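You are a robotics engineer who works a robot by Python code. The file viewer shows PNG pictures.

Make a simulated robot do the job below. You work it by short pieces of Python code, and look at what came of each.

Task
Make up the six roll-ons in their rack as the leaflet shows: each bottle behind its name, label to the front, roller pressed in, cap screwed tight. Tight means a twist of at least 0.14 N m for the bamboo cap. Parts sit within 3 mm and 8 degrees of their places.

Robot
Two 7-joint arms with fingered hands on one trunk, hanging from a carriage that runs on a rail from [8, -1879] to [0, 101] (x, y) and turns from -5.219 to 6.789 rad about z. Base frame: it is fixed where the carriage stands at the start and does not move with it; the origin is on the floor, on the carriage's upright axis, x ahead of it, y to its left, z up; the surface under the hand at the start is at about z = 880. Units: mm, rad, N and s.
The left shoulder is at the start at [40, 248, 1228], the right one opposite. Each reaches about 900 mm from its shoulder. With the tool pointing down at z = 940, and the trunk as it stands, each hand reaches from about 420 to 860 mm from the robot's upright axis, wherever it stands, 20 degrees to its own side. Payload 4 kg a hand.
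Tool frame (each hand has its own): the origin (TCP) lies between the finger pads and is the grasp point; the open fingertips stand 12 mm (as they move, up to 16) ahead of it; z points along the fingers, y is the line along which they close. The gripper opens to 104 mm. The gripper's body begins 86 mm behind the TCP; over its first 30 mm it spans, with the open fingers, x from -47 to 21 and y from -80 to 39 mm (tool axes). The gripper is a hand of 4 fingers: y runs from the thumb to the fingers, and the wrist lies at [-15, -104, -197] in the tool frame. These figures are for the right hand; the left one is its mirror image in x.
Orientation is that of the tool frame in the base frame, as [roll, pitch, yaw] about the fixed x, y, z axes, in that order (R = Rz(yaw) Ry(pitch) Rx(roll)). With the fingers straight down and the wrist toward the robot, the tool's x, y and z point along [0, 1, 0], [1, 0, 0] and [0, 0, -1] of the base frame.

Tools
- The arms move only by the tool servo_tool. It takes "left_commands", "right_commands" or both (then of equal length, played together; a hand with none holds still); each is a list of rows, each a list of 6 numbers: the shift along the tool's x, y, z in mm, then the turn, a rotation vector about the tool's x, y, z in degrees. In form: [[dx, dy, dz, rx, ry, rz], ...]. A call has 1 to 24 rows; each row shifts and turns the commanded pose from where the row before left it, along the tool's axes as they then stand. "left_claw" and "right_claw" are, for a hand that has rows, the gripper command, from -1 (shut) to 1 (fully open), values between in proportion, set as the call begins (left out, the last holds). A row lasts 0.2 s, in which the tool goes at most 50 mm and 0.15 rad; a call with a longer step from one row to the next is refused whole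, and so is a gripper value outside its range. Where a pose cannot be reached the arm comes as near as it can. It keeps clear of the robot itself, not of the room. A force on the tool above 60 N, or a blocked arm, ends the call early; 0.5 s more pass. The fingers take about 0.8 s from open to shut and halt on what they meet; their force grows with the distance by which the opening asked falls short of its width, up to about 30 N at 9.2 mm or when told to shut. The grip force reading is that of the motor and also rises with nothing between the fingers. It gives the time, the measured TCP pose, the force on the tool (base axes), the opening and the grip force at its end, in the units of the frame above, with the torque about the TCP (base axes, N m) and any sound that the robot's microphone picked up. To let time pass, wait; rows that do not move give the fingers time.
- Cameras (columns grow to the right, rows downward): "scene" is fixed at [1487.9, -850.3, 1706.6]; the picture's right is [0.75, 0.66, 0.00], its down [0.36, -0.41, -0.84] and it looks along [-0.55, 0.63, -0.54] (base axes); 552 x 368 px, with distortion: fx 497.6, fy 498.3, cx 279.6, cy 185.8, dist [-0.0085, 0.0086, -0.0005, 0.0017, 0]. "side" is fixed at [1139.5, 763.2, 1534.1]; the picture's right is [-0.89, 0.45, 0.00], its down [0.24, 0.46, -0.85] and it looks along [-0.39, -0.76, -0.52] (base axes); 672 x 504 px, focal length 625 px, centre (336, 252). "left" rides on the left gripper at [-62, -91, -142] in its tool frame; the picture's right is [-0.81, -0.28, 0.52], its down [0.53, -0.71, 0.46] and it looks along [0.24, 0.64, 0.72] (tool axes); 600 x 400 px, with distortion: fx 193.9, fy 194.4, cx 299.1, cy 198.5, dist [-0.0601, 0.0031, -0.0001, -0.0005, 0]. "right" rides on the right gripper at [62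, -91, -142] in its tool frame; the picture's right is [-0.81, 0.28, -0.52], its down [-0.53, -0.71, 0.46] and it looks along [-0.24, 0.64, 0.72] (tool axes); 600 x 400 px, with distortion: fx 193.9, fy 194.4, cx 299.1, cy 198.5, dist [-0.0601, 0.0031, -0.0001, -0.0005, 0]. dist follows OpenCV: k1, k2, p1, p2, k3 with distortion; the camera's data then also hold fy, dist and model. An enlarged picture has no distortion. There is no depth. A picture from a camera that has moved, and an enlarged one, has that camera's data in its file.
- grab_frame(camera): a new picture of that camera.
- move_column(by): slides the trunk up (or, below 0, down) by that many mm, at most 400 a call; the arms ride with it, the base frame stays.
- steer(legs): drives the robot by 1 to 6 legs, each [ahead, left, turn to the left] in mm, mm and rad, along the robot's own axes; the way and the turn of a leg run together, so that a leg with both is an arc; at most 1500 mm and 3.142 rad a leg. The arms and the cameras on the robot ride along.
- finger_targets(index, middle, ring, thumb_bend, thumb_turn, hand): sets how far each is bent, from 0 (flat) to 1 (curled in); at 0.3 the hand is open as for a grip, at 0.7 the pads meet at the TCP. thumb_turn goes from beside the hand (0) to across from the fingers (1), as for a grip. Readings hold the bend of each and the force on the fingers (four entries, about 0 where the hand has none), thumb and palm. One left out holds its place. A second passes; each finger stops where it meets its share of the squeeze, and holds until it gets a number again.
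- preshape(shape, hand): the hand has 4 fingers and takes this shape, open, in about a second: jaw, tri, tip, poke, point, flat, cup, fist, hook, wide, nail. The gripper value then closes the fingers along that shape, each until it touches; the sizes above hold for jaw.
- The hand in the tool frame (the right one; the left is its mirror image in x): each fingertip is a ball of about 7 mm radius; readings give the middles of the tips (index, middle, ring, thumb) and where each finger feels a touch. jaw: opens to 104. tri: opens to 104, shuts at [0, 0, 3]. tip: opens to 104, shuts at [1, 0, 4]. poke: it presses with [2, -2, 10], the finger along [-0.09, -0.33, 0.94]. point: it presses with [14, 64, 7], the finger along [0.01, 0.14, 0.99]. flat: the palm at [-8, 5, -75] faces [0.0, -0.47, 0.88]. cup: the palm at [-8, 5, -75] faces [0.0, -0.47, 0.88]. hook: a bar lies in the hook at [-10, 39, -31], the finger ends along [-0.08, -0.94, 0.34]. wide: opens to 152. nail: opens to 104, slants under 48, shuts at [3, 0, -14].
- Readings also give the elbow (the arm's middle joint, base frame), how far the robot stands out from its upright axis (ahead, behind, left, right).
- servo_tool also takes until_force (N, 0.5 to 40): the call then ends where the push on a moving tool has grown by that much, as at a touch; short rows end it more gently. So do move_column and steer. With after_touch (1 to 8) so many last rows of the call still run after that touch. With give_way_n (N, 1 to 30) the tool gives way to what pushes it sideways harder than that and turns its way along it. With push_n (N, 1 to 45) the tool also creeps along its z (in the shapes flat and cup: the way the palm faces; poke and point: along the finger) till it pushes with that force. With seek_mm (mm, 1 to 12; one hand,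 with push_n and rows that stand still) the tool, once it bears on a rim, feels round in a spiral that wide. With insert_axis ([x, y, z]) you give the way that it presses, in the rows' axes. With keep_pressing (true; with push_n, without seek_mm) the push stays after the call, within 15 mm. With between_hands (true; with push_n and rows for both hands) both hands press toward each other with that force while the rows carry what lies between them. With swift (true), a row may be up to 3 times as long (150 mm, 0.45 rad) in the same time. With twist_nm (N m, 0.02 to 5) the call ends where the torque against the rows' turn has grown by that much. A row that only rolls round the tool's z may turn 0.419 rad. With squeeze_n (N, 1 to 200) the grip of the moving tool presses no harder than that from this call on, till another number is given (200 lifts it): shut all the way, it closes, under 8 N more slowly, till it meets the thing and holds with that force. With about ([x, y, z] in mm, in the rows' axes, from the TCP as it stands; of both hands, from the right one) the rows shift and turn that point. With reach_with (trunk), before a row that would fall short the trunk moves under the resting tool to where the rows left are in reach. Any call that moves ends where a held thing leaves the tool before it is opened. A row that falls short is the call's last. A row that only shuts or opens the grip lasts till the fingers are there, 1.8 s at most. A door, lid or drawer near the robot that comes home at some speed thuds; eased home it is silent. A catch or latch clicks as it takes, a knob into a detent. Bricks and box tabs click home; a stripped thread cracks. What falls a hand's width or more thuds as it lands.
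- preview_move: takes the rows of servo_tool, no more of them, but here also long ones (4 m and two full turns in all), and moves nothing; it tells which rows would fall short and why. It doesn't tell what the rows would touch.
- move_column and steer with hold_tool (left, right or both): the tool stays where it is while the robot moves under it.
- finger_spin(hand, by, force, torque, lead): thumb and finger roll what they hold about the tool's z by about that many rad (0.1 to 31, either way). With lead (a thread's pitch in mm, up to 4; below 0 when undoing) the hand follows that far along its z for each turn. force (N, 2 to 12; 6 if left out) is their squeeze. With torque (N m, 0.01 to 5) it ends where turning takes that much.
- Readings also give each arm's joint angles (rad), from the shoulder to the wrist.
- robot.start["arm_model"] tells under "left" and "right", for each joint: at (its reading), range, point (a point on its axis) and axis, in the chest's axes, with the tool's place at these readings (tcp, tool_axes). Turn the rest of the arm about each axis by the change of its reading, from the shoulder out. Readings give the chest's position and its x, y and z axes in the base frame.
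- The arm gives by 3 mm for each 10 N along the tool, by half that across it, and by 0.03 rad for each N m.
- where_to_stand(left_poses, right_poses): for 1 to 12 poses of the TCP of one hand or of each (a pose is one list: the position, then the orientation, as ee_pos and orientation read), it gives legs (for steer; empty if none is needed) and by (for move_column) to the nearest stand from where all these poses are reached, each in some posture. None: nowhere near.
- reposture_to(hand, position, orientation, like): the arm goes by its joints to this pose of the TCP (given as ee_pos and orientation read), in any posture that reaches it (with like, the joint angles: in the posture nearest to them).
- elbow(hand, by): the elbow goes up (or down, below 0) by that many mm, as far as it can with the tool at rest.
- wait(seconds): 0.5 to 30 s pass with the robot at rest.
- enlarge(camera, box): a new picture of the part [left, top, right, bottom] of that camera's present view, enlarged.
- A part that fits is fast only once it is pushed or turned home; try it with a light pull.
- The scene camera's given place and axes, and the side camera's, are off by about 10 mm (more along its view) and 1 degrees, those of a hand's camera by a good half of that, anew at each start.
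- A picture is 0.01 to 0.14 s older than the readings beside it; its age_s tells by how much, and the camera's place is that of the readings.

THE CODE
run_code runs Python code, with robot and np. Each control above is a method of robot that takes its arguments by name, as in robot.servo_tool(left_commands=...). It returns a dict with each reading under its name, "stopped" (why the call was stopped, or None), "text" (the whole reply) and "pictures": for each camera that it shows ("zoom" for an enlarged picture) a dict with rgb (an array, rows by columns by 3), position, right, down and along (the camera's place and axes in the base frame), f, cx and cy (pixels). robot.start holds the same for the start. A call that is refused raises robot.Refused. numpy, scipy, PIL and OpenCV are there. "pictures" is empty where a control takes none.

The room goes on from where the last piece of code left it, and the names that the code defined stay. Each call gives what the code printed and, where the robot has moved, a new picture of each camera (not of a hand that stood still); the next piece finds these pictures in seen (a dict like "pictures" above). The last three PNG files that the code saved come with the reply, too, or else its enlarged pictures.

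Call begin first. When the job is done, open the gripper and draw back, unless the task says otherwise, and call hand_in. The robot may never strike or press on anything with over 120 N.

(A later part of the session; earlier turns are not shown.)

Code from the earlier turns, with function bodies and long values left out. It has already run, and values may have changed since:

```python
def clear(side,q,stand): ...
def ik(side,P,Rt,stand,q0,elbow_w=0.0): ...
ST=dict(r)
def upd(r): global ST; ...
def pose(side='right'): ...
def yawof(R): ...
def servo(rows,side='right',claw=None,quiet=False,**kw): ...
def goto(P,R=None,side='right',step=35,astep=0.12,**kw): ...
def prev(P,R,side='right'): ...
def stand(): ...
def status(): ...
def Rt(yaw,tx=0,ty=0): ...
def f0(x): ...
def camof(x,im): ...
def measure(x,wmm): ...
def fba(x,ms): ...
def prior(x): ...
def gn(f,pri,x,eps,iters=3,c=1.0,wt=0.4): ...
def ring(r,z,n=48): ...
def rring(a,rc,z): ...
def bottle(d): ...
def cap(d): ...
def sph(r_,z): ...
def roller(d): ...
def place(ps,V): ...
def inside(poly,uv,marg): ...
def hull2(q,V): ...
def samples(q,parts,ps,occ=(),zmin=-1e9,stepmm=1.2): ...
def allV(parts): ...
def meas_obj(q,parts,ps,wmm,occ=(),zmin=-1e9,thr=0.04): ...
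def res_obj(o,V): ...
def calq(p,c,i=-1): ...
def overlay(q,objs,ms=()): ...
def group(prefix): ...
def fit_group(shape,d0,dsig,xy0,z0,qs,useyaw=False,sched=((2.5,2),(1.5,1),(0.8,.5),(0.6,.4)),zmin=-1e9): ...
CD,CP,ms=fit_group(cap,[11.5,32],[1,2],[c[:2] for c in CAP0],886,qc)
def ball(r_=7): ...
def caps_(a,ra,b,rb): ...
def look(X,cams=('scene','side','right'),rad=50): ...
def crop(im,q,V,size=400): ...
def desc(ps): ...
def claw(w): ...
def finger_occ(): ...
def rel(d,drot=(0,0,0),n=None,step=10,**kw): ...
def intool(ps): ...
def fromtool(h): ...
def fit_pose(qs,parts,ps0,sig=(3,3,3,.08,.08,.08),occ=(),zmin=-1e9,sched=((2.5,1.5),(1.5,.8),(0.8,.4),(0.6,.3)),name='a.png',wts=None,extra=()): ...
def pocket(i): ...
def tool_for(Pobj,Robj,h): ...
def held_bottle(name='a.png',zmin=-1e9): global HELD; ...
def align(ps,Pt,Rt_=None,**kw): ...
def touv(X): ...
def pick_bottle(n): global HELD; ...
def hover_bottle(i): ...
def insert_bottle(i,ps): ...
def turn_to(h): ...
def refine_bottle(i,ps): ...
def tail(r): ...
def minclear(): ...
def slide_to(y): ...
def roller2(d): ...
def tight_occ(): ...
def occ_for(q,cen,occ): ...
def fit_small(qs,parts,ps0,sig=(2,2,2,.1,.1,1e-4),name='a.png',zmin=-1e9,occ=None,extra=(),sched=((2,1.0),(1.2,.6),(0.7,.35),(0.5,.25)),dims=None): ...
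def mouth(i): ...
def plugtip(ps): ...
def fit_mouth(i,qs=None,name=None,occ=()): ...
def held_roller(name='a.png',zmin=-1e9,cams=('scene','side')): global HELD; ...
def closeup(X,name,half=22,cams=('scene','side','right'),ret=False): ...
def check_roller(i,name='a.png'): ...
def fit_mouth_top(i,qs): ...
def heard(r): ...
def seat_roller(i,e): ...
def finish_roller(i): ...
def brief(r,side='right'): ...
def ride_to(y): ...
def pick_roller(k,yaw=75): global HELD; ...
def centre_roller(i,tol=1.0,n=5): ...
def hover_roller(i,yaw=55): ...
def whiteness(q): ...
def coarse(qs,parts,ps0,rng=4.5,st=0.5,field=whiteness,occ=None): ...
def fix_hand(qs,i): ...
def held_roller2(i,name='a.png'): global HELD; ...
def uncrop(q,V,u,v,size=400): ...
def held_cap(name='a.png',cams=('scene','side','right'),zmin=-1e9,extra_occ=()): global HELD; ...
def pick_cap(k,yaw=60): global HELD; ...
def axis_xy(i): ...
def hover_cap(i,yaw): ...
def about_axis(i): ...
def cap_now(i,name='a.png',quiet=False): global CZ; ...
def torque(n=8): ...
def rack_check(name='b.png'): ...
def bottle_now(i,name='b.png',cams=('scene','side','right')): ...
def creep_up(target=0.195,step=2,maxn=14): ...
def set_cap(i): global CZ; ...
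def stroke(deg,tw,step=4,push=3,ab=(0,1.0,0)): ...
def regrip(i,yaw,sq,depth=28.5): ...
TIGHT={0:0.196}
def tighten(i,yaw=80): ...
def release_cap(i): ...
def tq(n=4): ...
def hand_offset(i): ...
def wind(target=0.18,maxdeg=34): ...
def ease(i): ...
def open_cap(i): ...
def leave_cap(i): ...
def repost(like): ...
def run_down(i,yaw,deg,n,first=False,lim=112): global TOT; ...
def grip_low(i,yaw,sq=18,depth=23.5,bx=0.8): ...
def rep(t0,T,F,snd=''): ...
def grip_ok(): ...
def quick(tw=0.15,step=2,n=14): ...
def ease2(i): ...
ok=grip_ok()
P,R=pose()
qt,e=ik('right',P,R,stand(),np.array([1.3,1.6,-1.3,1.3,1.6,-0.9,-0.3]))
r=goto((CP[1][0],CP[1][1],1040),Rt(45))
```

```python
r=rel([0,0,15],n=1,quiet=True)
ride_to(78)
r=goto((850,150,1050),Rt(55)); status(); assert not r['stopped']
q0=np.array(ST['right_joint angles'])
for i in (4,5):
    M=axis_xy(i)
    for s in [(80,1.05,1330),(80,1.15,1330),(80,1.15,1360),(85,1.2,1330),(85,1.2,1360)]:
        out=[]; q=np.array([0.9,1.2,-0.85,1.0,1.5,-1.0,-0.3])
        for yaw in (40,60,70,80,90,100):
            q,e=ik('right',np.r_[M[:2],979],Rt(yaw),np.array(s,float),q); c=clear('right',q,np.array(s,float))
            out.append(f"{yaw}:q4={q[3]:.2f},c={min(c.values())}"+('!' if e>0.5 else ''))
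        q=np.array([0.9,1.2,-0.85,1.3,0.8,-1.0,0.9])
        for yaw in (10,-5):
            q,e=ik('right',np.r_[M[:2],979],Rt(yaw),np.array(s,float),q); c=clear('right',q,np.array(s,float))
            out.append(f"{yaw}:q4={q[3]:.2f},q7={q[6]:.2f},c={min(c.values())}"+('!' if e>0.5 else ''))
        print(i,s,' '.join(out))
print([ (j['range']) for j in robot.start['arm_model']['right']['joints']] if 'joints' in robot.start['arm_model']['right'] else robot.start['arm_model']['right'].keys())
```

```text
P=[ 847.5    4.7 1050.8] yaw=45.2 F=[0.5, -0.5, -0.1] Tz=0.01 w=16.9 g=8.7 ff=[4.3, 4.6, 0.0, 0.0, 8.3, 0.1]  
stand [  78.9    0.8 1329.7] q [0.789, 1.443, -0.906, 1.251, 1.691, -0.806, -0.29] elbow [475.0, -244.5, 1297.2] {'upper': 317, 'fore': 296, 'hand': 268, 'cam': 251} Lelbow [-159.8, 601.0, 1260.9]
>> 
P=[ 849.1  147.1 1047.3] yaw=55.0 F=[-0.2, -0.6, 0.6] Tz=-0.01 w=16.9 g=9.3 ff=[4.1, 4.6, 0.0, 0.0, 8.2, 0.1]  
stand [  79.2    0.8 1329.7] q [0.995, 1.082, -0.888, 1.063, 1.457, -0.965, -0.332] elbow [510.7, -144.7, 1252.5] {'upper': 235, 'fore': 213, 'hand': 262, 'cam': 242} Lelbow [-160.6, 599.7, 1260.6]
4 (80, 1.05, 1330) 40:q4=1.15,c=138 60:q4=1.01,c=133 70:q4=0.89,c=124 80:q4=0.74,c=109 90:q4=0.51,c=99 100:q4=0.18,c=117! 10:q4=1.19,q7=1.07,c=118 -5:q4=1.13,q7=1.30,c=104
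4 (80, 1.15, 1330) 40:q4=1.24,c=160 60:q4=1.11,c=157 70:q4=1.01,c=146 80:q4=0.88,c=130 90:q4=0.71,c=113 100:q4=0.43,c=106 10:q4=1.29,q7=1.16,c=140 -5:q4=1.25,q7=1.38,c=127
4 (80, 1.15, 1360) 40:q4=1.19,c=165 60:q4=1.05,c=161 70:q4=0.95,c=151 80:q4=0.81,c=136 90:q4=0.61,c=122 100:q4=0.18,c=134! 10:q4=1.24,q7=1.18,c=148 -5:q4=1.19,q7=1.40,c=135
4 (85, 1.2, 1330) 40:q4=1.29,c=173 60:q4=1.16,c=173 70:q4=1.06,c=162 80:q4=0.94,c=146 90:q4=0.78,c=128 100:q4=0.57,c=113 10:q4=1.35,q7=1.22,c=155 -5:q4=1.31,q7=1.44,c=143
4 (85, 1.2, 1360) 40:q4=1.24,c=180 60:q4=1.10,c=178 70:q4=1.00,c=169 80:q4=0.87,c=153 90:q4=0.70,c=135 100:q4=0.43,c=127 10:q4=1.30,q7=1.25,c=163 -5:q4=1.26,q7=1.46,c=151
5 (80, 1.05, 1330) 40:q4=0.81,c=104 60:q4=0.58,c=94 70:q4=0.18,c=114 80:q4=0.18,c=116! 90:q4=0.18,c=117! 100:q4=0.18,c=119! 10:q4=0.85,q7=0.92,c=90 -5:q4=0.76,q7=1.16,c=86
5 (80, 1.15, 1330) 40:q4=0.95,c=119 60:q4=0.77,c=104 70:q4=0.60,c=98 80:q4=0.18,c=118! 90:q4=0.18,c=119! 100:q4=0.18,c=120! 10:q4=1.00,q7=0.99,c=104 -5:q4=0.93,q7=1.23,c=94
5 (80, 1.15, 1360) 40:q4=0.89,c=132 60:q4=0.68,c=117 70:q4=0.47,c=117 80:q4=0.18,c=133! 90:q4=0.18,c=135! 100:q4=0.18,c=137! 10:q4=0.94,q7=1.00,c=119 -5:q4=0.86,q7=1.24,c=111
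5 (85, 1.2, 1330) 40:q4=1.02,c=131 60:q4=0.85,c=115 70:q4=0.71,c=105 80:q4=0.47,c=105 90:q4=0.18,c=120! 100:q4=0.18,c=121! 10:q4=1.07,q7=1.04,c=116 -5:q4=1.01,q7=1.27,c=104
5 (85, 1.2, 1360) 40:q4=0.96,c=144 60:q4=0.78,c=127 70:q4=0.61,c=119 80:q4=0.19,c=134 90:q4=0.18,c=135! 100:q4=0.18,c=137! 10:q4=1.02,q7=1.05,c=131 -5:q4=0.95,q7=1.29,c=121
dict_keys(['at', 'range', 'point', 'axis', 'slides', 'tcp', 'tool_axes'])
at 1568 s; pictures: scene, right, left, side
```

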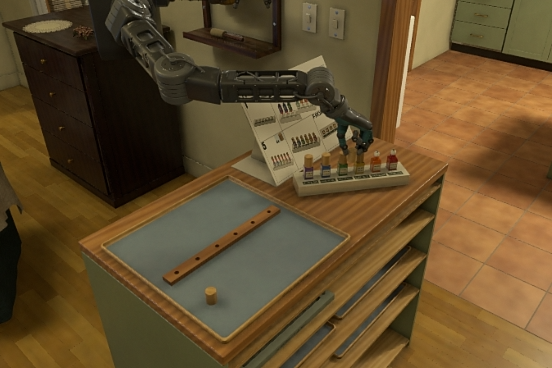

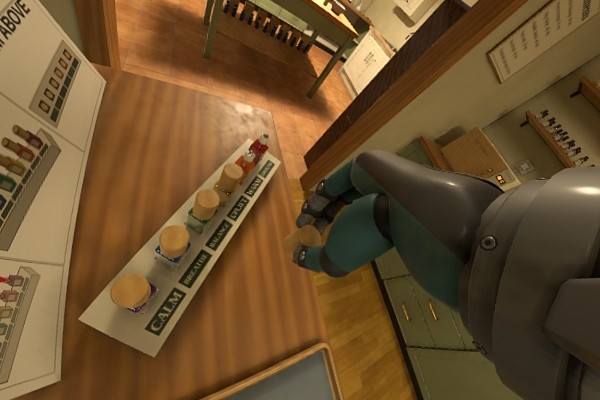

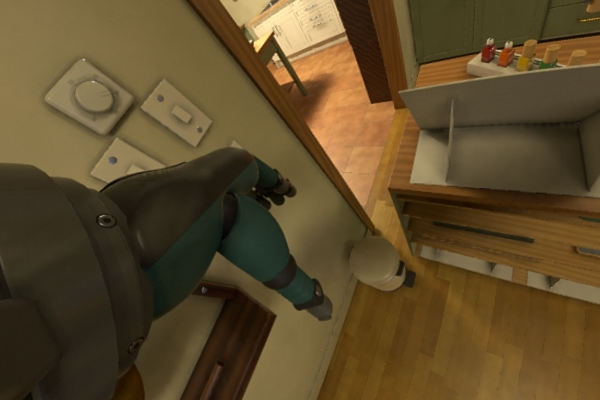

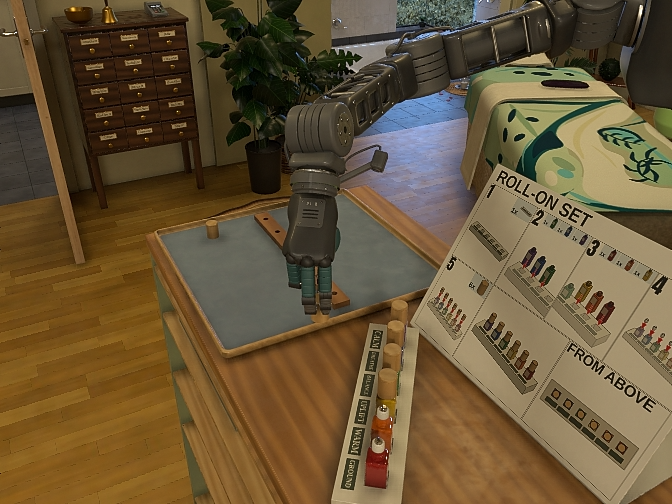

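```python
r=upd(robot.move_column(by=1360-stand()[2],hold_tool='right')); status()
turn_to(0.95)
r=goto((850,240,1050),Rt(60)); status(); assert not r['stopped']
turn_to(1.1)
r=goto((845,295,1050),Rt(70)); status(); assert not r['stopped']
turn_to(1.2); slide_to(85); status()
print(prev(np.r_[axis_xy(4)[:2],980],Rt(84)))
ps=held_cap(name=None)
ps=hover_cap(4,82)
print(ST['right_fingertips'],ST['right_finger forces'])
closeup(np.r_[axis_xy(4)[:2],985],'c.png',half=45);
```

```text
stand [  78.1    0.8 1357.2] q [0.972, 1.068, -0.923, 1.037, 1.482, -0.908, -0.354] elbow [511.1, -143.1, 1272.2] {'upper': 245, 'fore': 219, 'hand': 261, 'cam': 241} Lelbow [-161.4, 599.4, 1288.8]
stand [  78.1     0.95 1357.2 ] q [0.738, 1.367, -0.866, 1.196, 1.667, -0.785, -0.326] elbow [527.2, -153.5, 1303.9] {'upper': 262, 'fore': 239, 'hand': 260, 'cam': 240} Lelbow [-236.9, 569.2, 1289.0]
P=[ 849.6  241.1 1051.8] yaw=60.0 F=[-0.3, 0.7, -0.5] Tz=-0.01 w=16.9 g=8.6 ff=[4.3, 4.8, 0.0, 0.0, 8.3, 0.1]  
stand [  77.9     0.95 1357.3 ] q [0.927, 1.101, -0.855, 1.004, 1.492, -0.916, -0.368] elbow [539.3, -76.3, 1272.9] {'upper': 195, 'fore': 186, 'hand': 263, 'cam': 247} Lelbow [-232.8, 569.2, 1291.7]
stand [  78.2    1.1 1357.2] q [0.661, 1.407, -0.803, 1.161, 1.717, -0.773, -0.347] elbow [550.1, -86.2, 1310.9] {'upper': 221, 'fore': 215, 'hand': 263, 'cam': 247} Lelbow [-302.3, 528.1, 1289.4]
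P=[ 844.   295.1 1048.4] yaw=70.0 F=[0.1, 0.1, 0.2] Tz=-0.05 w=17.2 g=9.0 ff=[4.3, 4.5, 0.0, 0.0, 8.1, 0.0]  
stand [  78.1    1.1 1357.3] q [0.803, 1.211, -0.764, 0.986, 1.658, -0.923, -0.564] elbow [554.7, -32.1, 1280.7] {'upper': 174, 'fore': 175, 'hand': 257, 'cam': 250} Lelbow [-304.3, 530.9, 1289.5]
stand [  78.     1.2 1357.2] q [0.569, 1.426, -0.726, 1.087, 1.878, -0.803, -0.579] elbow [560.8, -35.0, 1313.0] {'upper': 198, 'fore': 203, 'hand': 256, 'cam': 249} Lelbow [-349.2, 499.8, 1288.8]
stand [  78.     1.2 1357.2] q [0.569, 1.426, -0.726, 1.087, 1.878, -0.803, -0.579] elbow [560.8, -35.0, 1313.0] {'upper': 198, 'fore': 203, 'hand': 256, 'cam': 249} Lelbow [-349.2, 499.8, 1288.8]
every row is in reach
right fingertips at the last pose, as now bent (base frame): [[833.0, 316.0, 975.0], [850.0, 315.0, 975.0], [864.0, 294.0, 1045.0], [838.0, 284.0, 976.0]]
None
pos=[ 845.18  295.97 1018.59] tilt(x,y deg)=[-1.06  1.08] yaw=24.9 {'scene': (43, 0.16), 'side': (27, 0.08), 'right': (24, 0.1), 'handoff': [0.3, -0.6, -0.1]}
   in tool [-1.26  1.73 30.22] tilt [1.42 0.8 ]
P=[ 838.4  299.2 1034.3] yaw=82.2 F=[-0.2, 0.7, -0.1] Tz=0.04 w=16.5 g=8.8 ff=[4.4, 4.6, 0.0, 0.1, 8.3, 0.0]  
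stand [  78.     1.2 1357.3] q [0.602, 1.333, -0.679, 0.956, 1.948, -0.946, -0.899] elbow [560.5, -18.5, 1293.4] {'upper': 176, 'fore': 181, 'hand': 243, 'cam': 250} Lelbow [-347.8, 494.3, 1291.0]
pos=[838.22 299.21 989.85] tilt(x,y deg)=[0.03 0.36] yaw=36.8 {'scene': (27, 0.16), 'side': (39, 0.03), 'right': (27, 0.1), 'handoff': [-0.8, 0.0, -0.3]}
   in tool [ 0.22  1.06 29.55] tilt [0.02 0.21]
err [  0.97   0.86 -22.76]
pos=[838.69 300.2  989.63] tilt(x,y deg)=[ 0.28 -0.12] yaw=36.8 {'scene': (28, 0.1), 'side': (40, 0.06), 'right': (17, 0.43), 'handoff': [-0.4, 0.5, 0.1]}
   in tool [-1.39  1.53 29.37] tilt [-0.3  -0.11]
err [  0.5   -0.14 -22.54]
[[7.7, 13.3, 3.4], [-9.5, 14.6, 3.9], [-25.4, -4.3, -66.0], [-0.2, -16.3, 2.8]] [4.5, 4.6, 0.0, 0.0, 8.3, 0.1]
at 1579 s; pictures: scene, right, left, side, a.png, c.png
```

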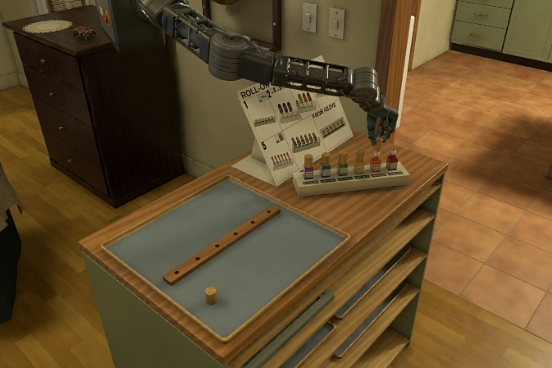

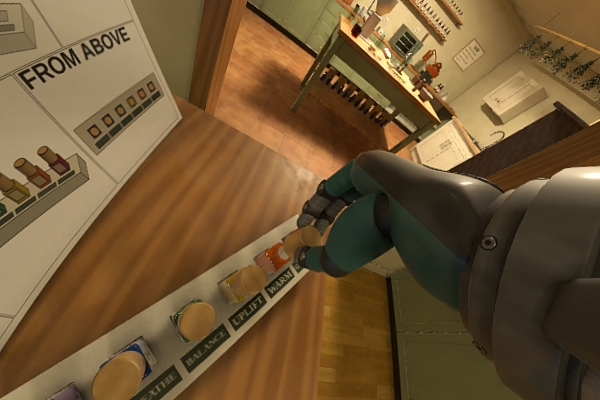

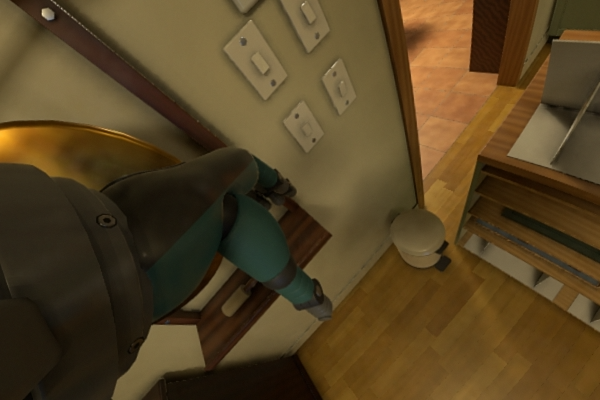

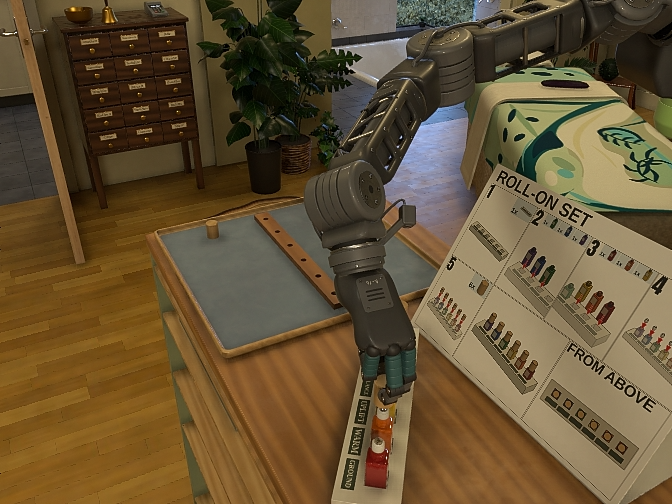

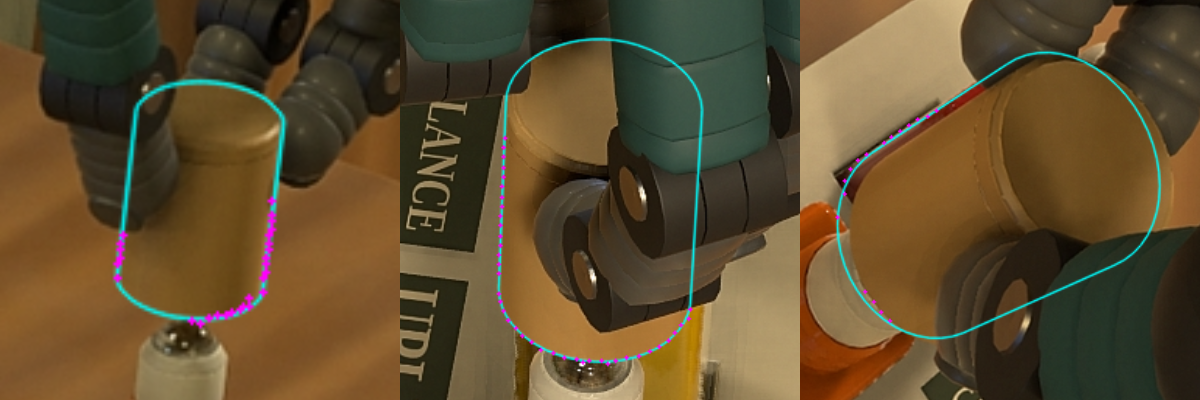

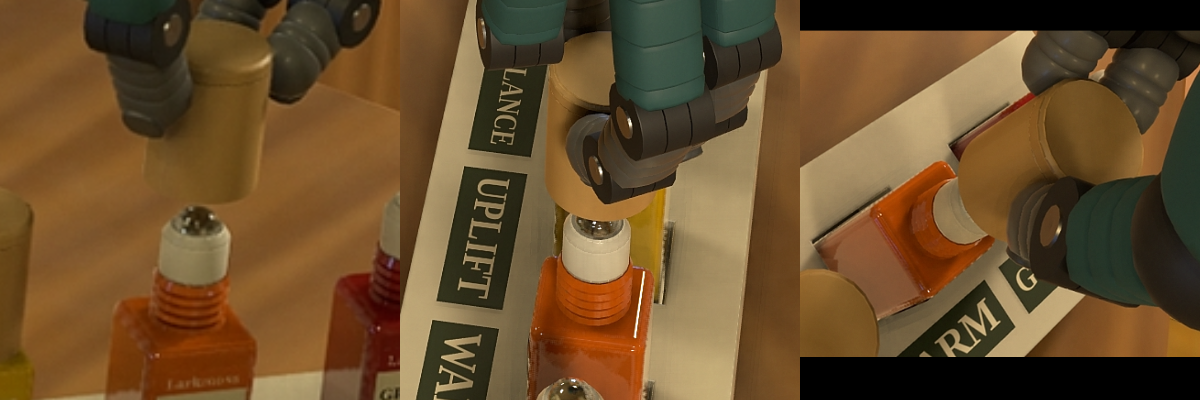

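```python
ps=set_cap(4); rm=ps[:3]-axis_xy(4)
if -5.8<rm[2]<-3.6 and np.linalg.norm(rm[:2])<1.5:
    r=run_down(4,82,76,3,first=True)
status()
```

```text
P=[ 838.3  298.9 1001.1] yaw=81.9 F=[-0.1, 0.5, -0.4] Tz=-0.03 w=16.5 g=9.1 ff=[4.5, 4.5, 0.1, 0.1, 8.3, 0.0]  
P=[838.8 300.4 992.2] yaw=81.9 F=[0.2, 0.2, 1.1] Tz=0.01 w=16.8 g=9.1 ff=[4.6, 4.7, 0.0, 0.1, 8.5, 0.1] STOP stopped in row 13 (right hand): the force on the tool changed by as mu 
pos=[839.45 300.18 962.  ] tilt(x,y deg)=[0.44 0.5 ] yaw=36.8 {'scene': (41, 0.12), 'side': (33, 0.04), 'right': (28, 0.09), 'handoff': [0.2, -0.6, -0.2]}
   in tool [-0.68 -0.04 30.2 ] tilt [-0.36  0.41]
rel mouth [ 0.26  0.12 -5.09]
turned 76 total 76 z 961.60 off [0.07 0.21] tilt [-0.76 -0.06] Tz 0.02 F [-0.1, 0.5, 2.4] ff 5.0,4.6,8.6 q1 0.579 clear 157  
turned 76 total 152 z 961.05 off [-0.03  0.92] tilt [-0.21 -0.07] Tz 0.0 F [0.0, 0.1, 2.2] ff 6.6,5.2,10.8 q1 0.534 clear 153  
turned 76 total 229 z 960.54 off [-0.06  0.98] tilt [-0.15 -0.04] Tz 0.02 F [0.0, 1.1, 3.4] ff 6.9,5.7,11.0 q1 0.501 clear 151  
stand [  78.2    1.2 1357.3] q [0.501, 1.297, -0.712, 1.3, 0.749, -1.03, 1.264] elbow [558.2, -19.2, 1272.6] {'upper': 162, 'fore': 151, 'hand': 222, 'cam': 206} Lelbow [-349.3, 499.1, 1289.9]
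at 1608 s; pictures: scene, right, side, a.png
```

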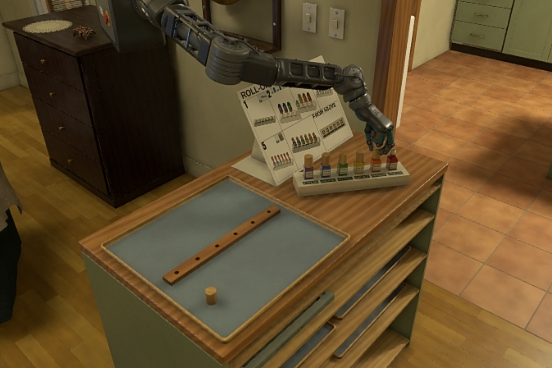

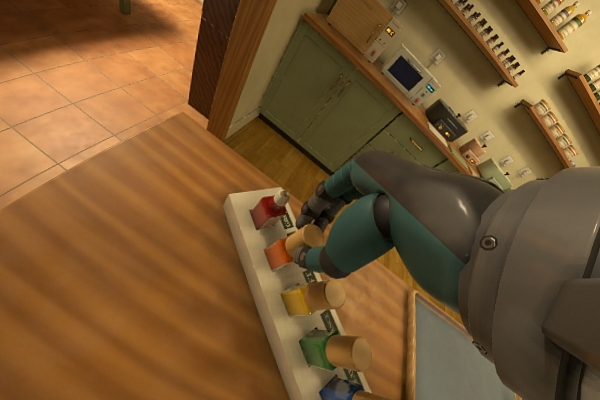

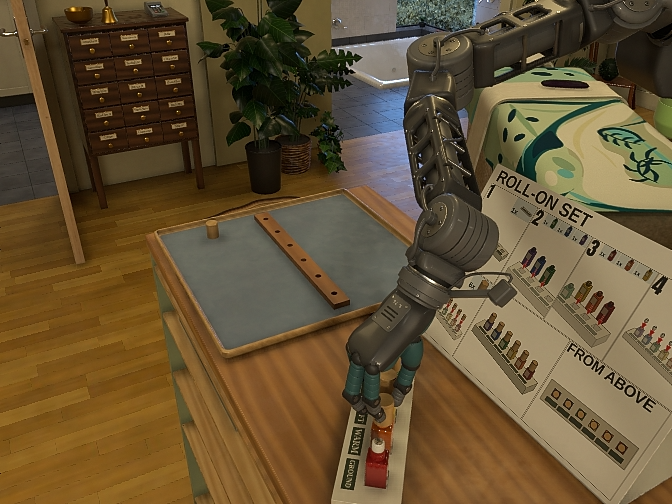

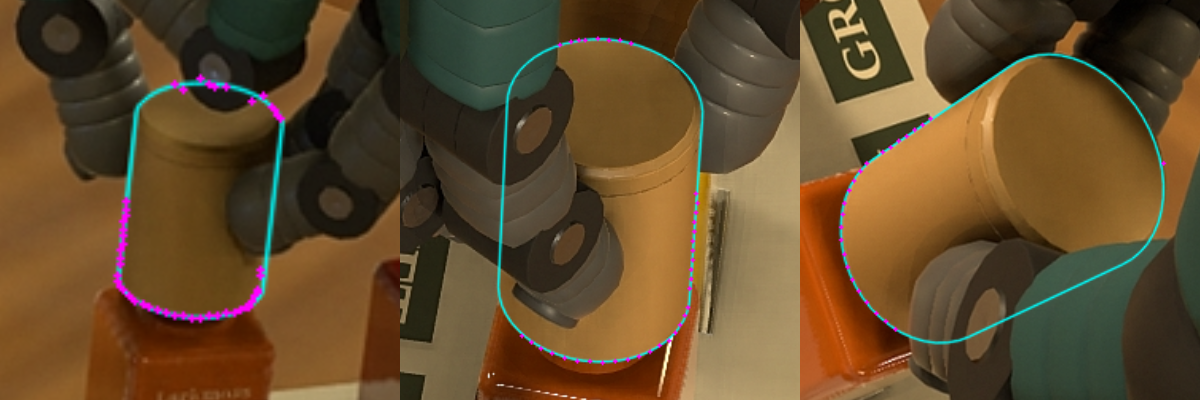

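```python
r=run_down(4,82,76,14,lim=125); status()
ps,qs=cap_now(4)
```

```text
turned 76 total 304 z 960.27 off [-0.92  0.25] tilt [-0.5  -0.04] Tz 0.03 F [-0.6, 1.2, 4.3] ff 7.7,5.8,11.1 q1 0.475 clear 149  
turned 76 total 380 z 959.44 off [0.03 1.03] tilt [-0.25 -0.1 ] Tz 0.0 F [-0.6, 0.2, 3.2] ff 6.1,5.3,10.7 q1 0.452 clear 145  
turned 76 total 456 z 959.12 off [-1.01  0.84] tilt [-0.62  0.16] Tz 0.0 F [0.7, -0.2, 3.6] ff 6.8,5.2,10.2 q1 0.419 clear 144  
turned 76 total 533 z 958.69 off [-0.03 -0.11] tilt [-0.53 -0.62] Tz 0.0 F [0.6, 0.2, 2.3] ff 5.3,6.2,9.4 q1 0.4 clear 140  
turned 76 total 609 z 958.11 off [-0.74  0.29] tilt [-0.2   0.11] Tz 0.05 F [1.4, 1.5, 2.9] ff 6.4,5.6,10.3 q1 0.387 clear 137  
turned 76 total 685 z 957.46 off [-0.08  1.05] tilt [-0.21  0.1 ] Tz 0.02 F [0.9, -0.2, 3.7] ff 8.0,4.5,10.0 q1 0.367 clear 134  
turned 76 total 761 z 957.02 off [0.   0.74] tilt [-0.14  0.09] Tz 0.02 F [1.2, 0.2, 2.5] ff 6.5,5.7,10.9 q1 0.358 clear 131  
turned 76 total 837 z 956.55 off [-0.08  1.  ] tilt [-0.39 -0.33] Tz 0.0 F [0.3, 0.2, 2.6] ff 7.2,4.6,9.8 q1 0.328 clear 130  
turned 76 total 913 z 956.23 off [-0.14 -0.08] tilt [-0.35 -0.51] Tz 0.0 F [0.6, 1.7, 2.5] ff 6.1,7.0,10.2 q1 0.312 clear 126  
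turned 76 total 989 z 955.53 off [0.07 1.  ] tilt [-0.11  0.03] Tz 0.04 F [0.0, -1.1, 2.8] ff 7.0,4.3,10.9 q1 0.314 clear 124  
  elbow up 147 0.489
turned 76 total 1064 z 955.01 off [-0.05  0.82] tilt [-0.15  0.04] Tz 0.04 F [-0.1, -0.7, 3.3] ff 6.6,4.6,9.8 q1 0.494 clear 146  
turned 71 total 1136 z 954.83 off [0.04 0.7 ] tilt [-0.18 -0.22] Tz 0.06 F [0.9, 1.3, 1.2] ff 7.4,5.1,9.7 q1 0.443 clear 147  stopped in row 19 (right hand): the torque grew by the amount asked; the commanded pose is now the measured one
stand [  79.     1.2 1359. ] q [0.443, 1.288, -0.658, 1.295, 0.752, -0.981, 1.182] elbow [556.3, -20.5, 1270.1] {'upper': 160, 'fore': 147, 'hand': 217, 'cam': 198} Lelbow [-349.8, 496.7, 1290.4]
cap pos=[839.25 300.78 954.81] tilt(x,y deg)=[-0.21 -0.33] yaw=-0.0 rel [  0.06   0.71 -12.27] {'scene': (48, 0.07), 'side': (33, 0.05), 'right': (24, 0.03), 'handoff': [-0.2, -0.1, -0.1]}
at 1735 s; pictures: scene, right, side, a.png
```

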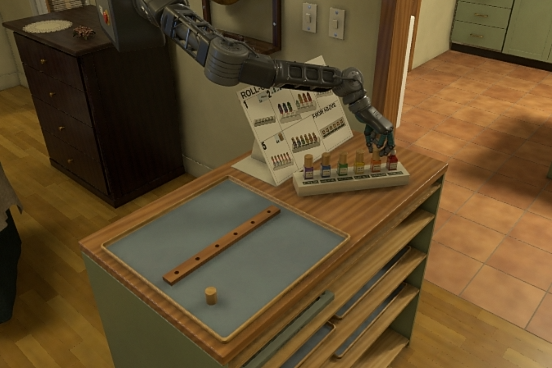

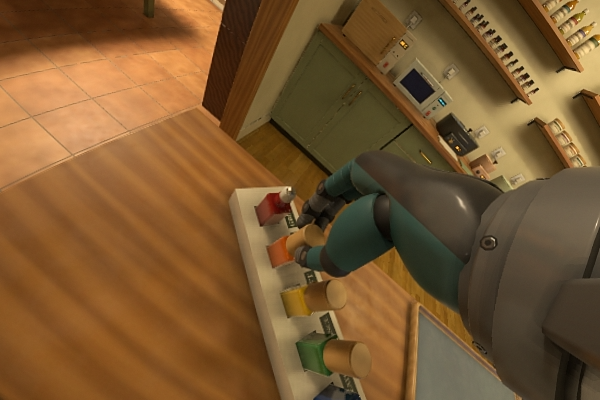

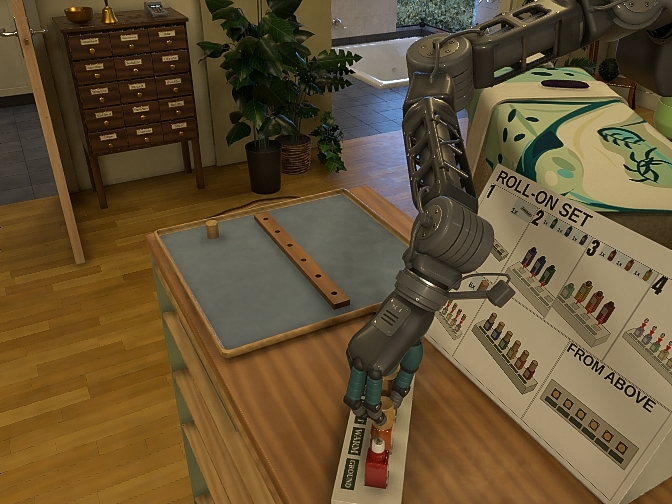

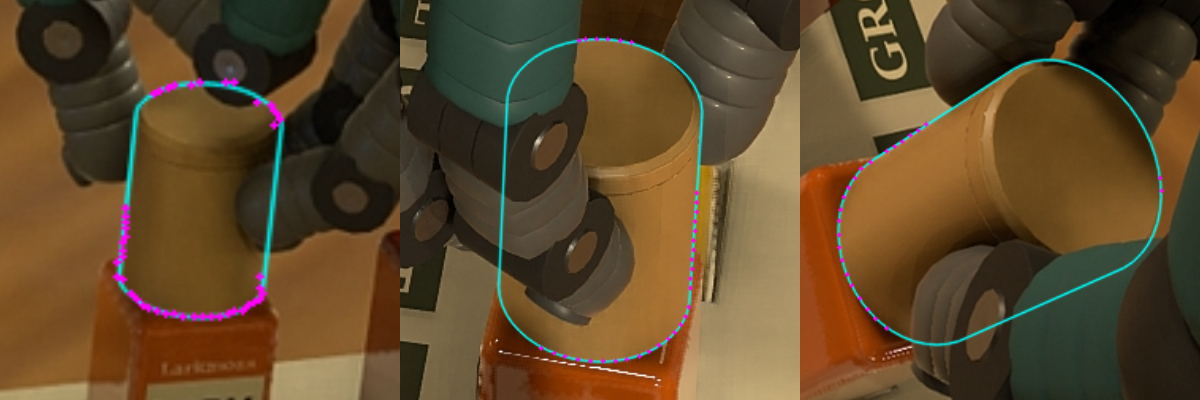

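```python
print(robot.start['arm_model']['right']['range'])
r=servo([[0,0,0,0,0,-2.5]]*2,about=[0,1.0,0],quiet=True)
open_cap(4); ps,qs=cap_now(4,name=None); CZ=954.8
print(prev(np.r_[axis_xy(4)[:2],978],Rt(-12)))
r=grip_low(4,17,sq=17); status()
T=quick(0.15)
ok=grip_ok(); status()
if ok:
    ease2(4); open_cap(4)
print(ok,ST['right_fingertips'])
```

```text
[[-1.15192, 2.96706], [-0.40143, 2.56563], [-2.56563, 2.56563], [0.03491, 2.51327], [-2.86234, 2.86234], [-2.00713, 2.00713], [-3.00197, 3.00197]]
P=[838.4 300.6 978.9] yaw=15.1 F=[0.2, 0.5, 0.8] Tz=0.01 w=32.5 g=0.1 ff=[0.0, 0.0, 0.1, 0.0, 0.0, 0.0]  
cap pos=[839.2  301.14 954.74] tilt(x,y deg)=[-0.15 -0.13] yaw=-0.0 rel [  0.     1.07 -12.34] {'scene': (64, 0.08), 'side': (39, 0.05), 'right': (33, 0.15), 'handoff': [-0.7, -0.3, -0.4]}
every row is in reach
right fingertips at the last pose, as now bent (base frame): [[863.0, 305.0, 975.0], [859.0, 287.0, 977.0], [827.0, 277.0, 1037.0], [815.0, 305.0, 977.0]]
None
no-load T -0.007 [-0.1 -0.  -0.3]
[[9.2, 15.9, 3.3], [-9.3, 17.2, 3.1], [-25.1, -6.5, -60.8], [-0.7, -15.3, 1.9]] [8.4, 7.3, 0.0, 0.1, 15.6, 0.1] [1.0, -1.1, -0.5] centring (tool) [-0.5  0. ]
stand [  78.8    1.2 1359. ] q [0.414, 1.318, -0.658, 1.293, 0.833, -0.887, 1.054] elbow [557.3, -26.9, 1275.3] {'upper': 168, 'fore': 154, 'hand': 216, 'cam': 194} Lelbow [-349.8, 496.7, 1290.4]
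stopped in row 10 (right hand): the torque grew by the amount asked; the commanded pose is now the measured one
3.3s yaw -0.0 T 0.180 F [1.3 1.  0.3] ff 10.6,7.5,15.5 idx [8.3, 15.6, 3.6] thumb [-2.0, -15.2, 3.0] g 16.9 
3.7s yaw -0.0 T 0.140 F [0.9 1.7 0.3] ff 11.2,8.5,15.1 idx [8.2, 14.8, 4.1] thumb [2.0, -14.6, 3.6] g 17.0 
4.2s yaw -0.2 T 0.060 F [1.  1.4 0.4] ff 8.1,9.4,14.2 idx [7.6, 13.0, 4.7] thumb [5.9, -13.2, 2.1] g 17.3 
4.9s yaw -0.4 T -0.030 F [-0.3 -0.4  0.5] ff 4.0,8.6,12.1 idx [9.1, 12.3, 4.6] thumb [3.0, -15.1, 2.9] g 14.5 
5.2s yaw -0.6 T -0.070 F [0.  0.3 0.7] ff 5.6,11.2,15.8 idx [8.1, 12.7, 2.7] thumb [3.0, -15.1, 2.9] g 17.2 
mean T 0.056
stand [  78.9    1.2 1359. ] q [0.482, 1.225, -0.642, 1.264, 0.679, -1.126, 1.33] elbow [556.7, -9.8, 1256.9] {'upper': 143, 'fore': 135, 'hand': 215, 'cam': 207} Lelbow [-349.8, 496.7, 1290.4]
 ease 6.8 -0.14 
P=[835.7 299.8 978.8] yaw=7.0 F=[-0.6, -1.0, 0.1] Tz=-0.02 w=33.8 g=0.1 ff=[0.0, 0.1, 0.0, 0.1, 0.0, 0.0]  
True [[7.7, 22.6, 3.7], [-7.8, 23.9, 4.5], [-24.8, -7.8, -55.9], [-0.5, -24.0, 2.9]]
at 1751 s; pictures: scene, right, side, 2402_zoom.png, 2403_zoom.png, 2405_zoom.png
```

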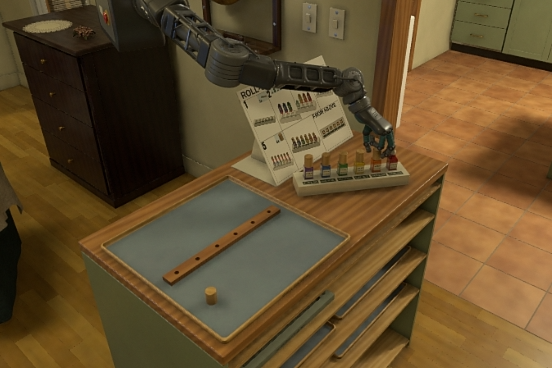

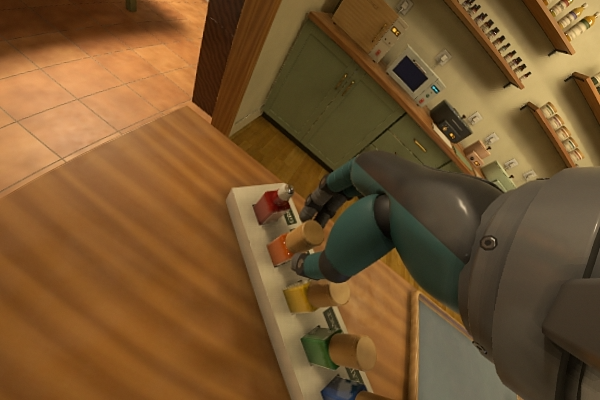

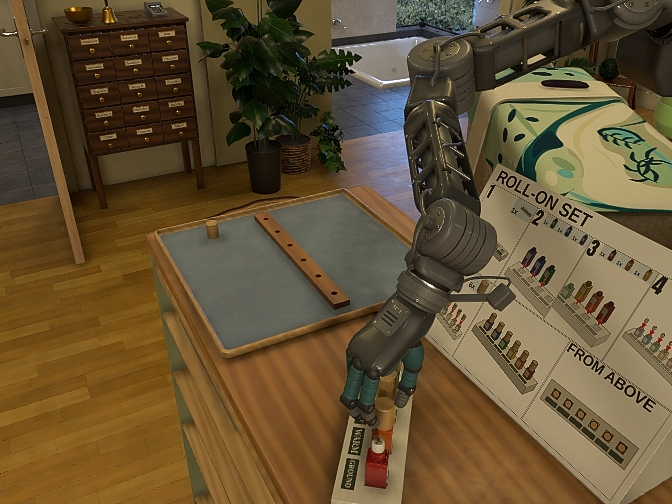

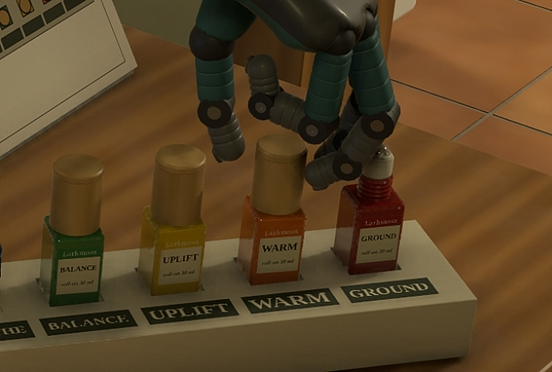

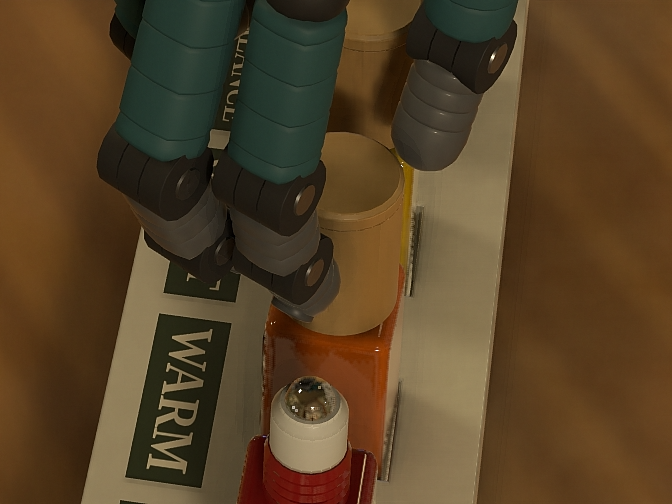

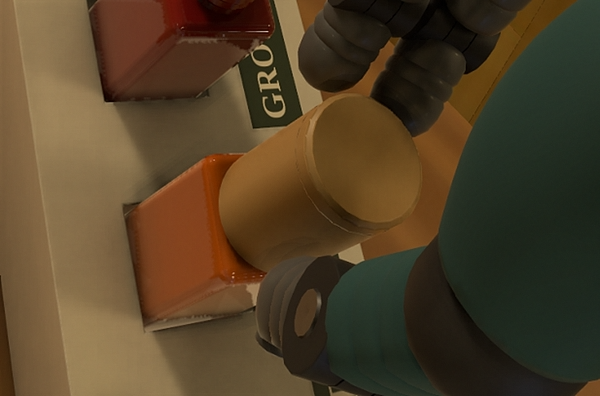

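```python
def quick(tw=0.15,step=2,n=15,m=3):
    t0=ST['time_s']
    r=servo([[0,0,0,0,0,step]]*n,about=[0,1.0,0],twist_nm=tw,quiet=True); s0=heard(r); print(r['stopped']); rep(t0,r['right_wrist_torque'][2],r['right_ft_force'],s0)
    Ts=[r['right_wrist_torque'][2]]
    for k in range(m):
        if not grip_ok() or ST['right_fingertips'][3][0]>2.5: print('grip going'); break
        r=servo([[0]*6],quiet=True); Ts.append(r['right_wrist_torque'][2]); rep(t0,Ts[-1],r['right_ft_force'],heard(r))
    print('mean T',round(np.mean(Ts),3)); return Ts
def ease3(Ts):
    T=np.mean(Ts[-2:]); first=True
    for k in range(6):
        if T<0.09: break
        r=servo([[0,0,0,0,0,-2.0]]*(2 if first else 1),about=[0,1.0,0],quiet=True); first=False; T=r['right_wrist_torque'][2]; print(' ease',round(yawof(pose()[1]),1),T,heard(r) or '')
ps,qs=cap_now(4,name=None); CZ=954.8
r=grip_low(4,20,sq=17,bx=2.2)
Ts=quick(0.15)
ok=grip_ok()
if ok:
    ease3(Ts); open_cap(4)
print(ok,ST['right_fingertips']); status()
```

```text
cap pos=[839.08 302.02 954.77] tilt(x,y deg)=[ 0.01 -0.46] yaw=0.0 rel [ -0.11   1.95 -12.31] {'scene': (53, 0.09), 'side': (57, 0.11), 'right': (38, 0.33), 'handoff': [-0.7, -1.2, 0.0]}
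no-load T -0.01 [ 0.1 -0.4 -0.1]
[[9.1, 16.4, 3.9], [-9.5, 12.7, 3.1], [-24.5, -4.4, -66.2], [1.7, -16.6, 2.6]] [6.4, 5.2, 0.0, 0.0, 10.7, 0.0] [0.2, -1.1, 0.3] centring (tool) [-0.1 -0.3]
None
4.4s yaw -9.4 T 0.140 F [-1.1 -1.5  0.6] ff 10.1,6.1,16.6 idx [8.8, 14.9, 3.9] thumb [-1.4, -17.8, 3.1] g 16.7 
4.8s yaw -9.6 T 0.120 F [-1.1 -1.6  0.9] ff 10.1,6.6,16.6 idx [8.8, 14.9, 3.9] thumb [-1.4, -17.8, 3.1] g 16.9 
5.1s yaw -9.4 T 0.140 F [-0.7 -2.1  0.7] ff 10.1,6.5,16.6 idx [8.8, 14.9, 3.9] thumb [-0.4, -16.9, 3.7] g 16.3 
5.4s yaw -9.4 T 0.080 F [-1.2 -2.2  0.4] ff 10.1,6.3,16.8 idx [8.8, 14.9, 3.9] thumb [-0.4, -16.9, 3.7] g 17.3 
mean T 0.12
 ease -5.9 0.09 
 ease -3.7 0.07 
P=[840.3 299.9 977.8] yaw=-3.8 F=[0.2, 0.1, 0.2] Tz=0.02 w=31.7 g=0.1 ff=[0.0, 0.0, 0.0, 0.1, 0.1, 0.0]  
True [[9.4, 22.6, 3.5], [-9.5, 23.6, 3.6], [-25.7, -6.3, -55.9], [-0.7, -25.4, 3.8]]
stand [  78.7    1.2 1359. ] q [0.492, 1.194, -0.62, 1.239, 0.644, -1.18, 1.354] elbow [550.4, -1.3, 1249.6] {'upper': 135, 'fore': 128, 'hand': 217, 'cam': 212} Lelbow [-349.8, 496.7, 1290.4]
at 1770 s; pictures: scene, right, side, 2439_zoom.png, 2440_zoom.png, 2442_zoom.png
```

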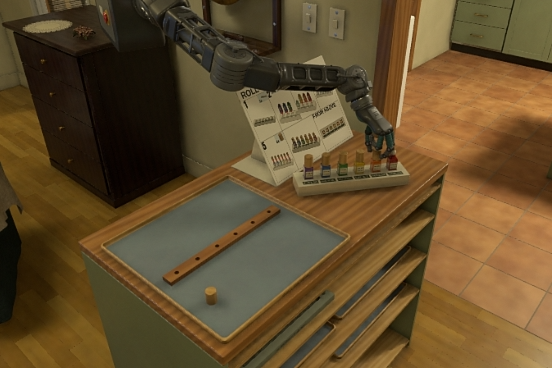

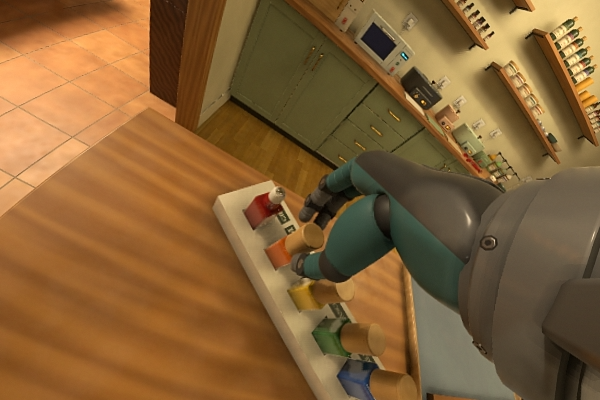

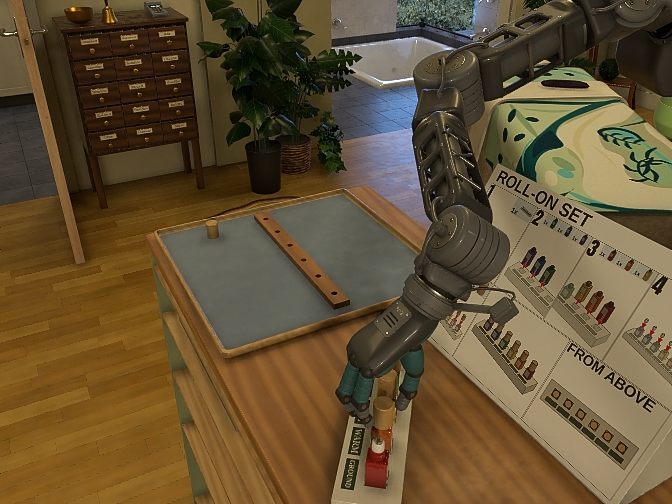

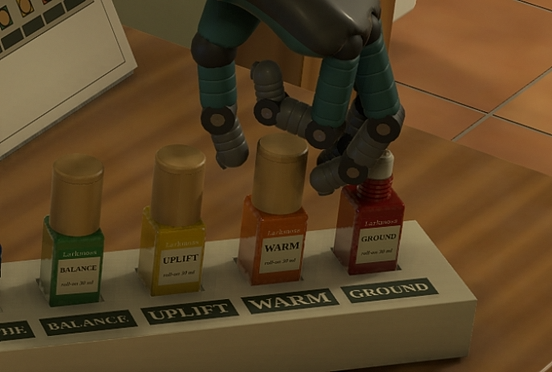

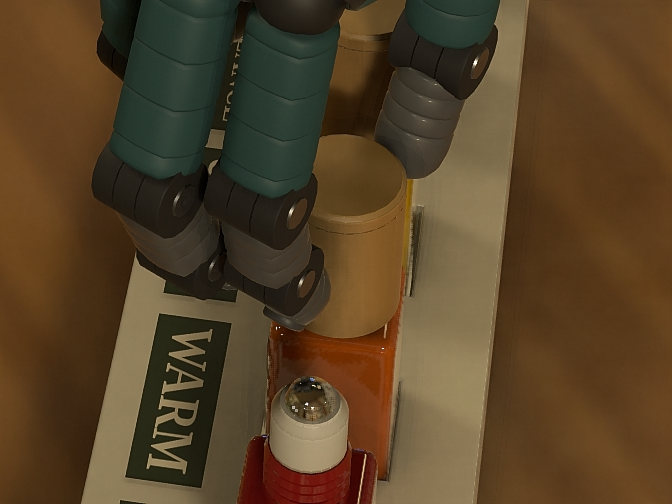

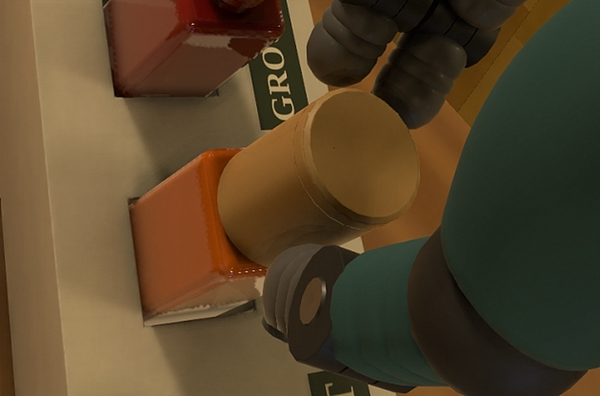

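```python
ps,qs=cap_now(4,name=None); CZ=954.8
r=grip_low(4,20,sq=17,bx=2.2)
Ts=quick(0.15,m=4)
ok=grip_ok()
if ok:
    ease3(Ts); open_cap(4)
print(ok,ST['right_fingertips']); status()
```

```text
cap pos=[839.14 300.74 954.72] tilt(x,y deg)=[ 0.02 -0.46] yaw=0.0 rel [ -0.05   0.68 -12.36] {'scene': (41, 0.06), 'side': (64, 0.08), 'right': (38, 0.13), 'handoff': [-0.4, -0.9, 0.2]}
no-load T -0.01 [ 0.3  0.2 -0.2]
[[9.4, 15.5, 3.4], [-9.7, 15.4, 4.2], [-26.1, -6.7, -58.4], [-0.7, -16.0, 3.4]] [9.0, 5.6, 0.1, 0.1, 13.9, 0.0] [-0.2, 1.4, -0.4] centring (tool) [ 1.4 -1.7]
stopped in row 11 (right hand): the torque grew by the amount asked; the commanded pose is now the measured one
3.0s yaw 1.3 T 0.180 F [ 1.4  0.7 -0.6] ff 11.3,8.3,16.7 idx [9.9, 14.3, 3.6] thumb [-2.4, -16.6, 2.3] g 16.9 
3.5s yaw 1.3 T 0.140 F [ 2.4  0.5 -0.9] ff 11.6,8.3,16.5 idx [9.9, 14.3, 3.6] thumb [-2.4, -16.6, 2.3] g 16.5 
3.7s yaw 1.3 T 0.150 F [1.9 1.8 0.4] ff 11.6,8.1,16.9 idx [9.9, 14.3, 3.6] thumb [-1.2, -15.9, 2.7] g 17.3 
4.0s yaw 1.3 T 0.160 F [ 1.1  1.6 -0.2] ff 11.8,8.8,17.3 idx [9.4, 15.8, 3.7] thumb [1.5, -14.0, 2.9] g 17.4 
4.3s yaw 1.3 T 0.160 F [ 2.2  0.8 -1.1] ff 11.7,8.7,17.0 idx [9.4, 15.8, 3.7] thumb [1.5, -14.0, 2.9] g 16.9 
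mean T 0.158
 ease 5.2 0.11 
 ease 7.3 0.07 
P=[836.6 299.  977.8] yaw=7.2 F=[-0.7, -0.2, -0.2] Tz=-0.03 w=31.8 g=0.1 ff=[0.0, 0.1, 0.1, 0.0, 0.0, 0.0]  
True [[9.3, 23.8, 3.8], [-9.4, 23.0, 4.0], [-24.7, -7.0, -57.3], [1.1, -23.7, 4.5]]
stand [  78.7    1.2 1358.5] q [0.429, 1.279, -0.641, 1.299, 0.731, -1.012, 1.241] elbow [552.8, -17.7, 1269.4] {'upper': 158, 'fore': 144, 'hand': 214, 'cam': 198} Lelbow [-349.8, 495.5, 1287.1]
at 1784 s; pictures: scene, right, side, 2488_zoom.png, 2489_zoom.png, 2491_zoom.png
```

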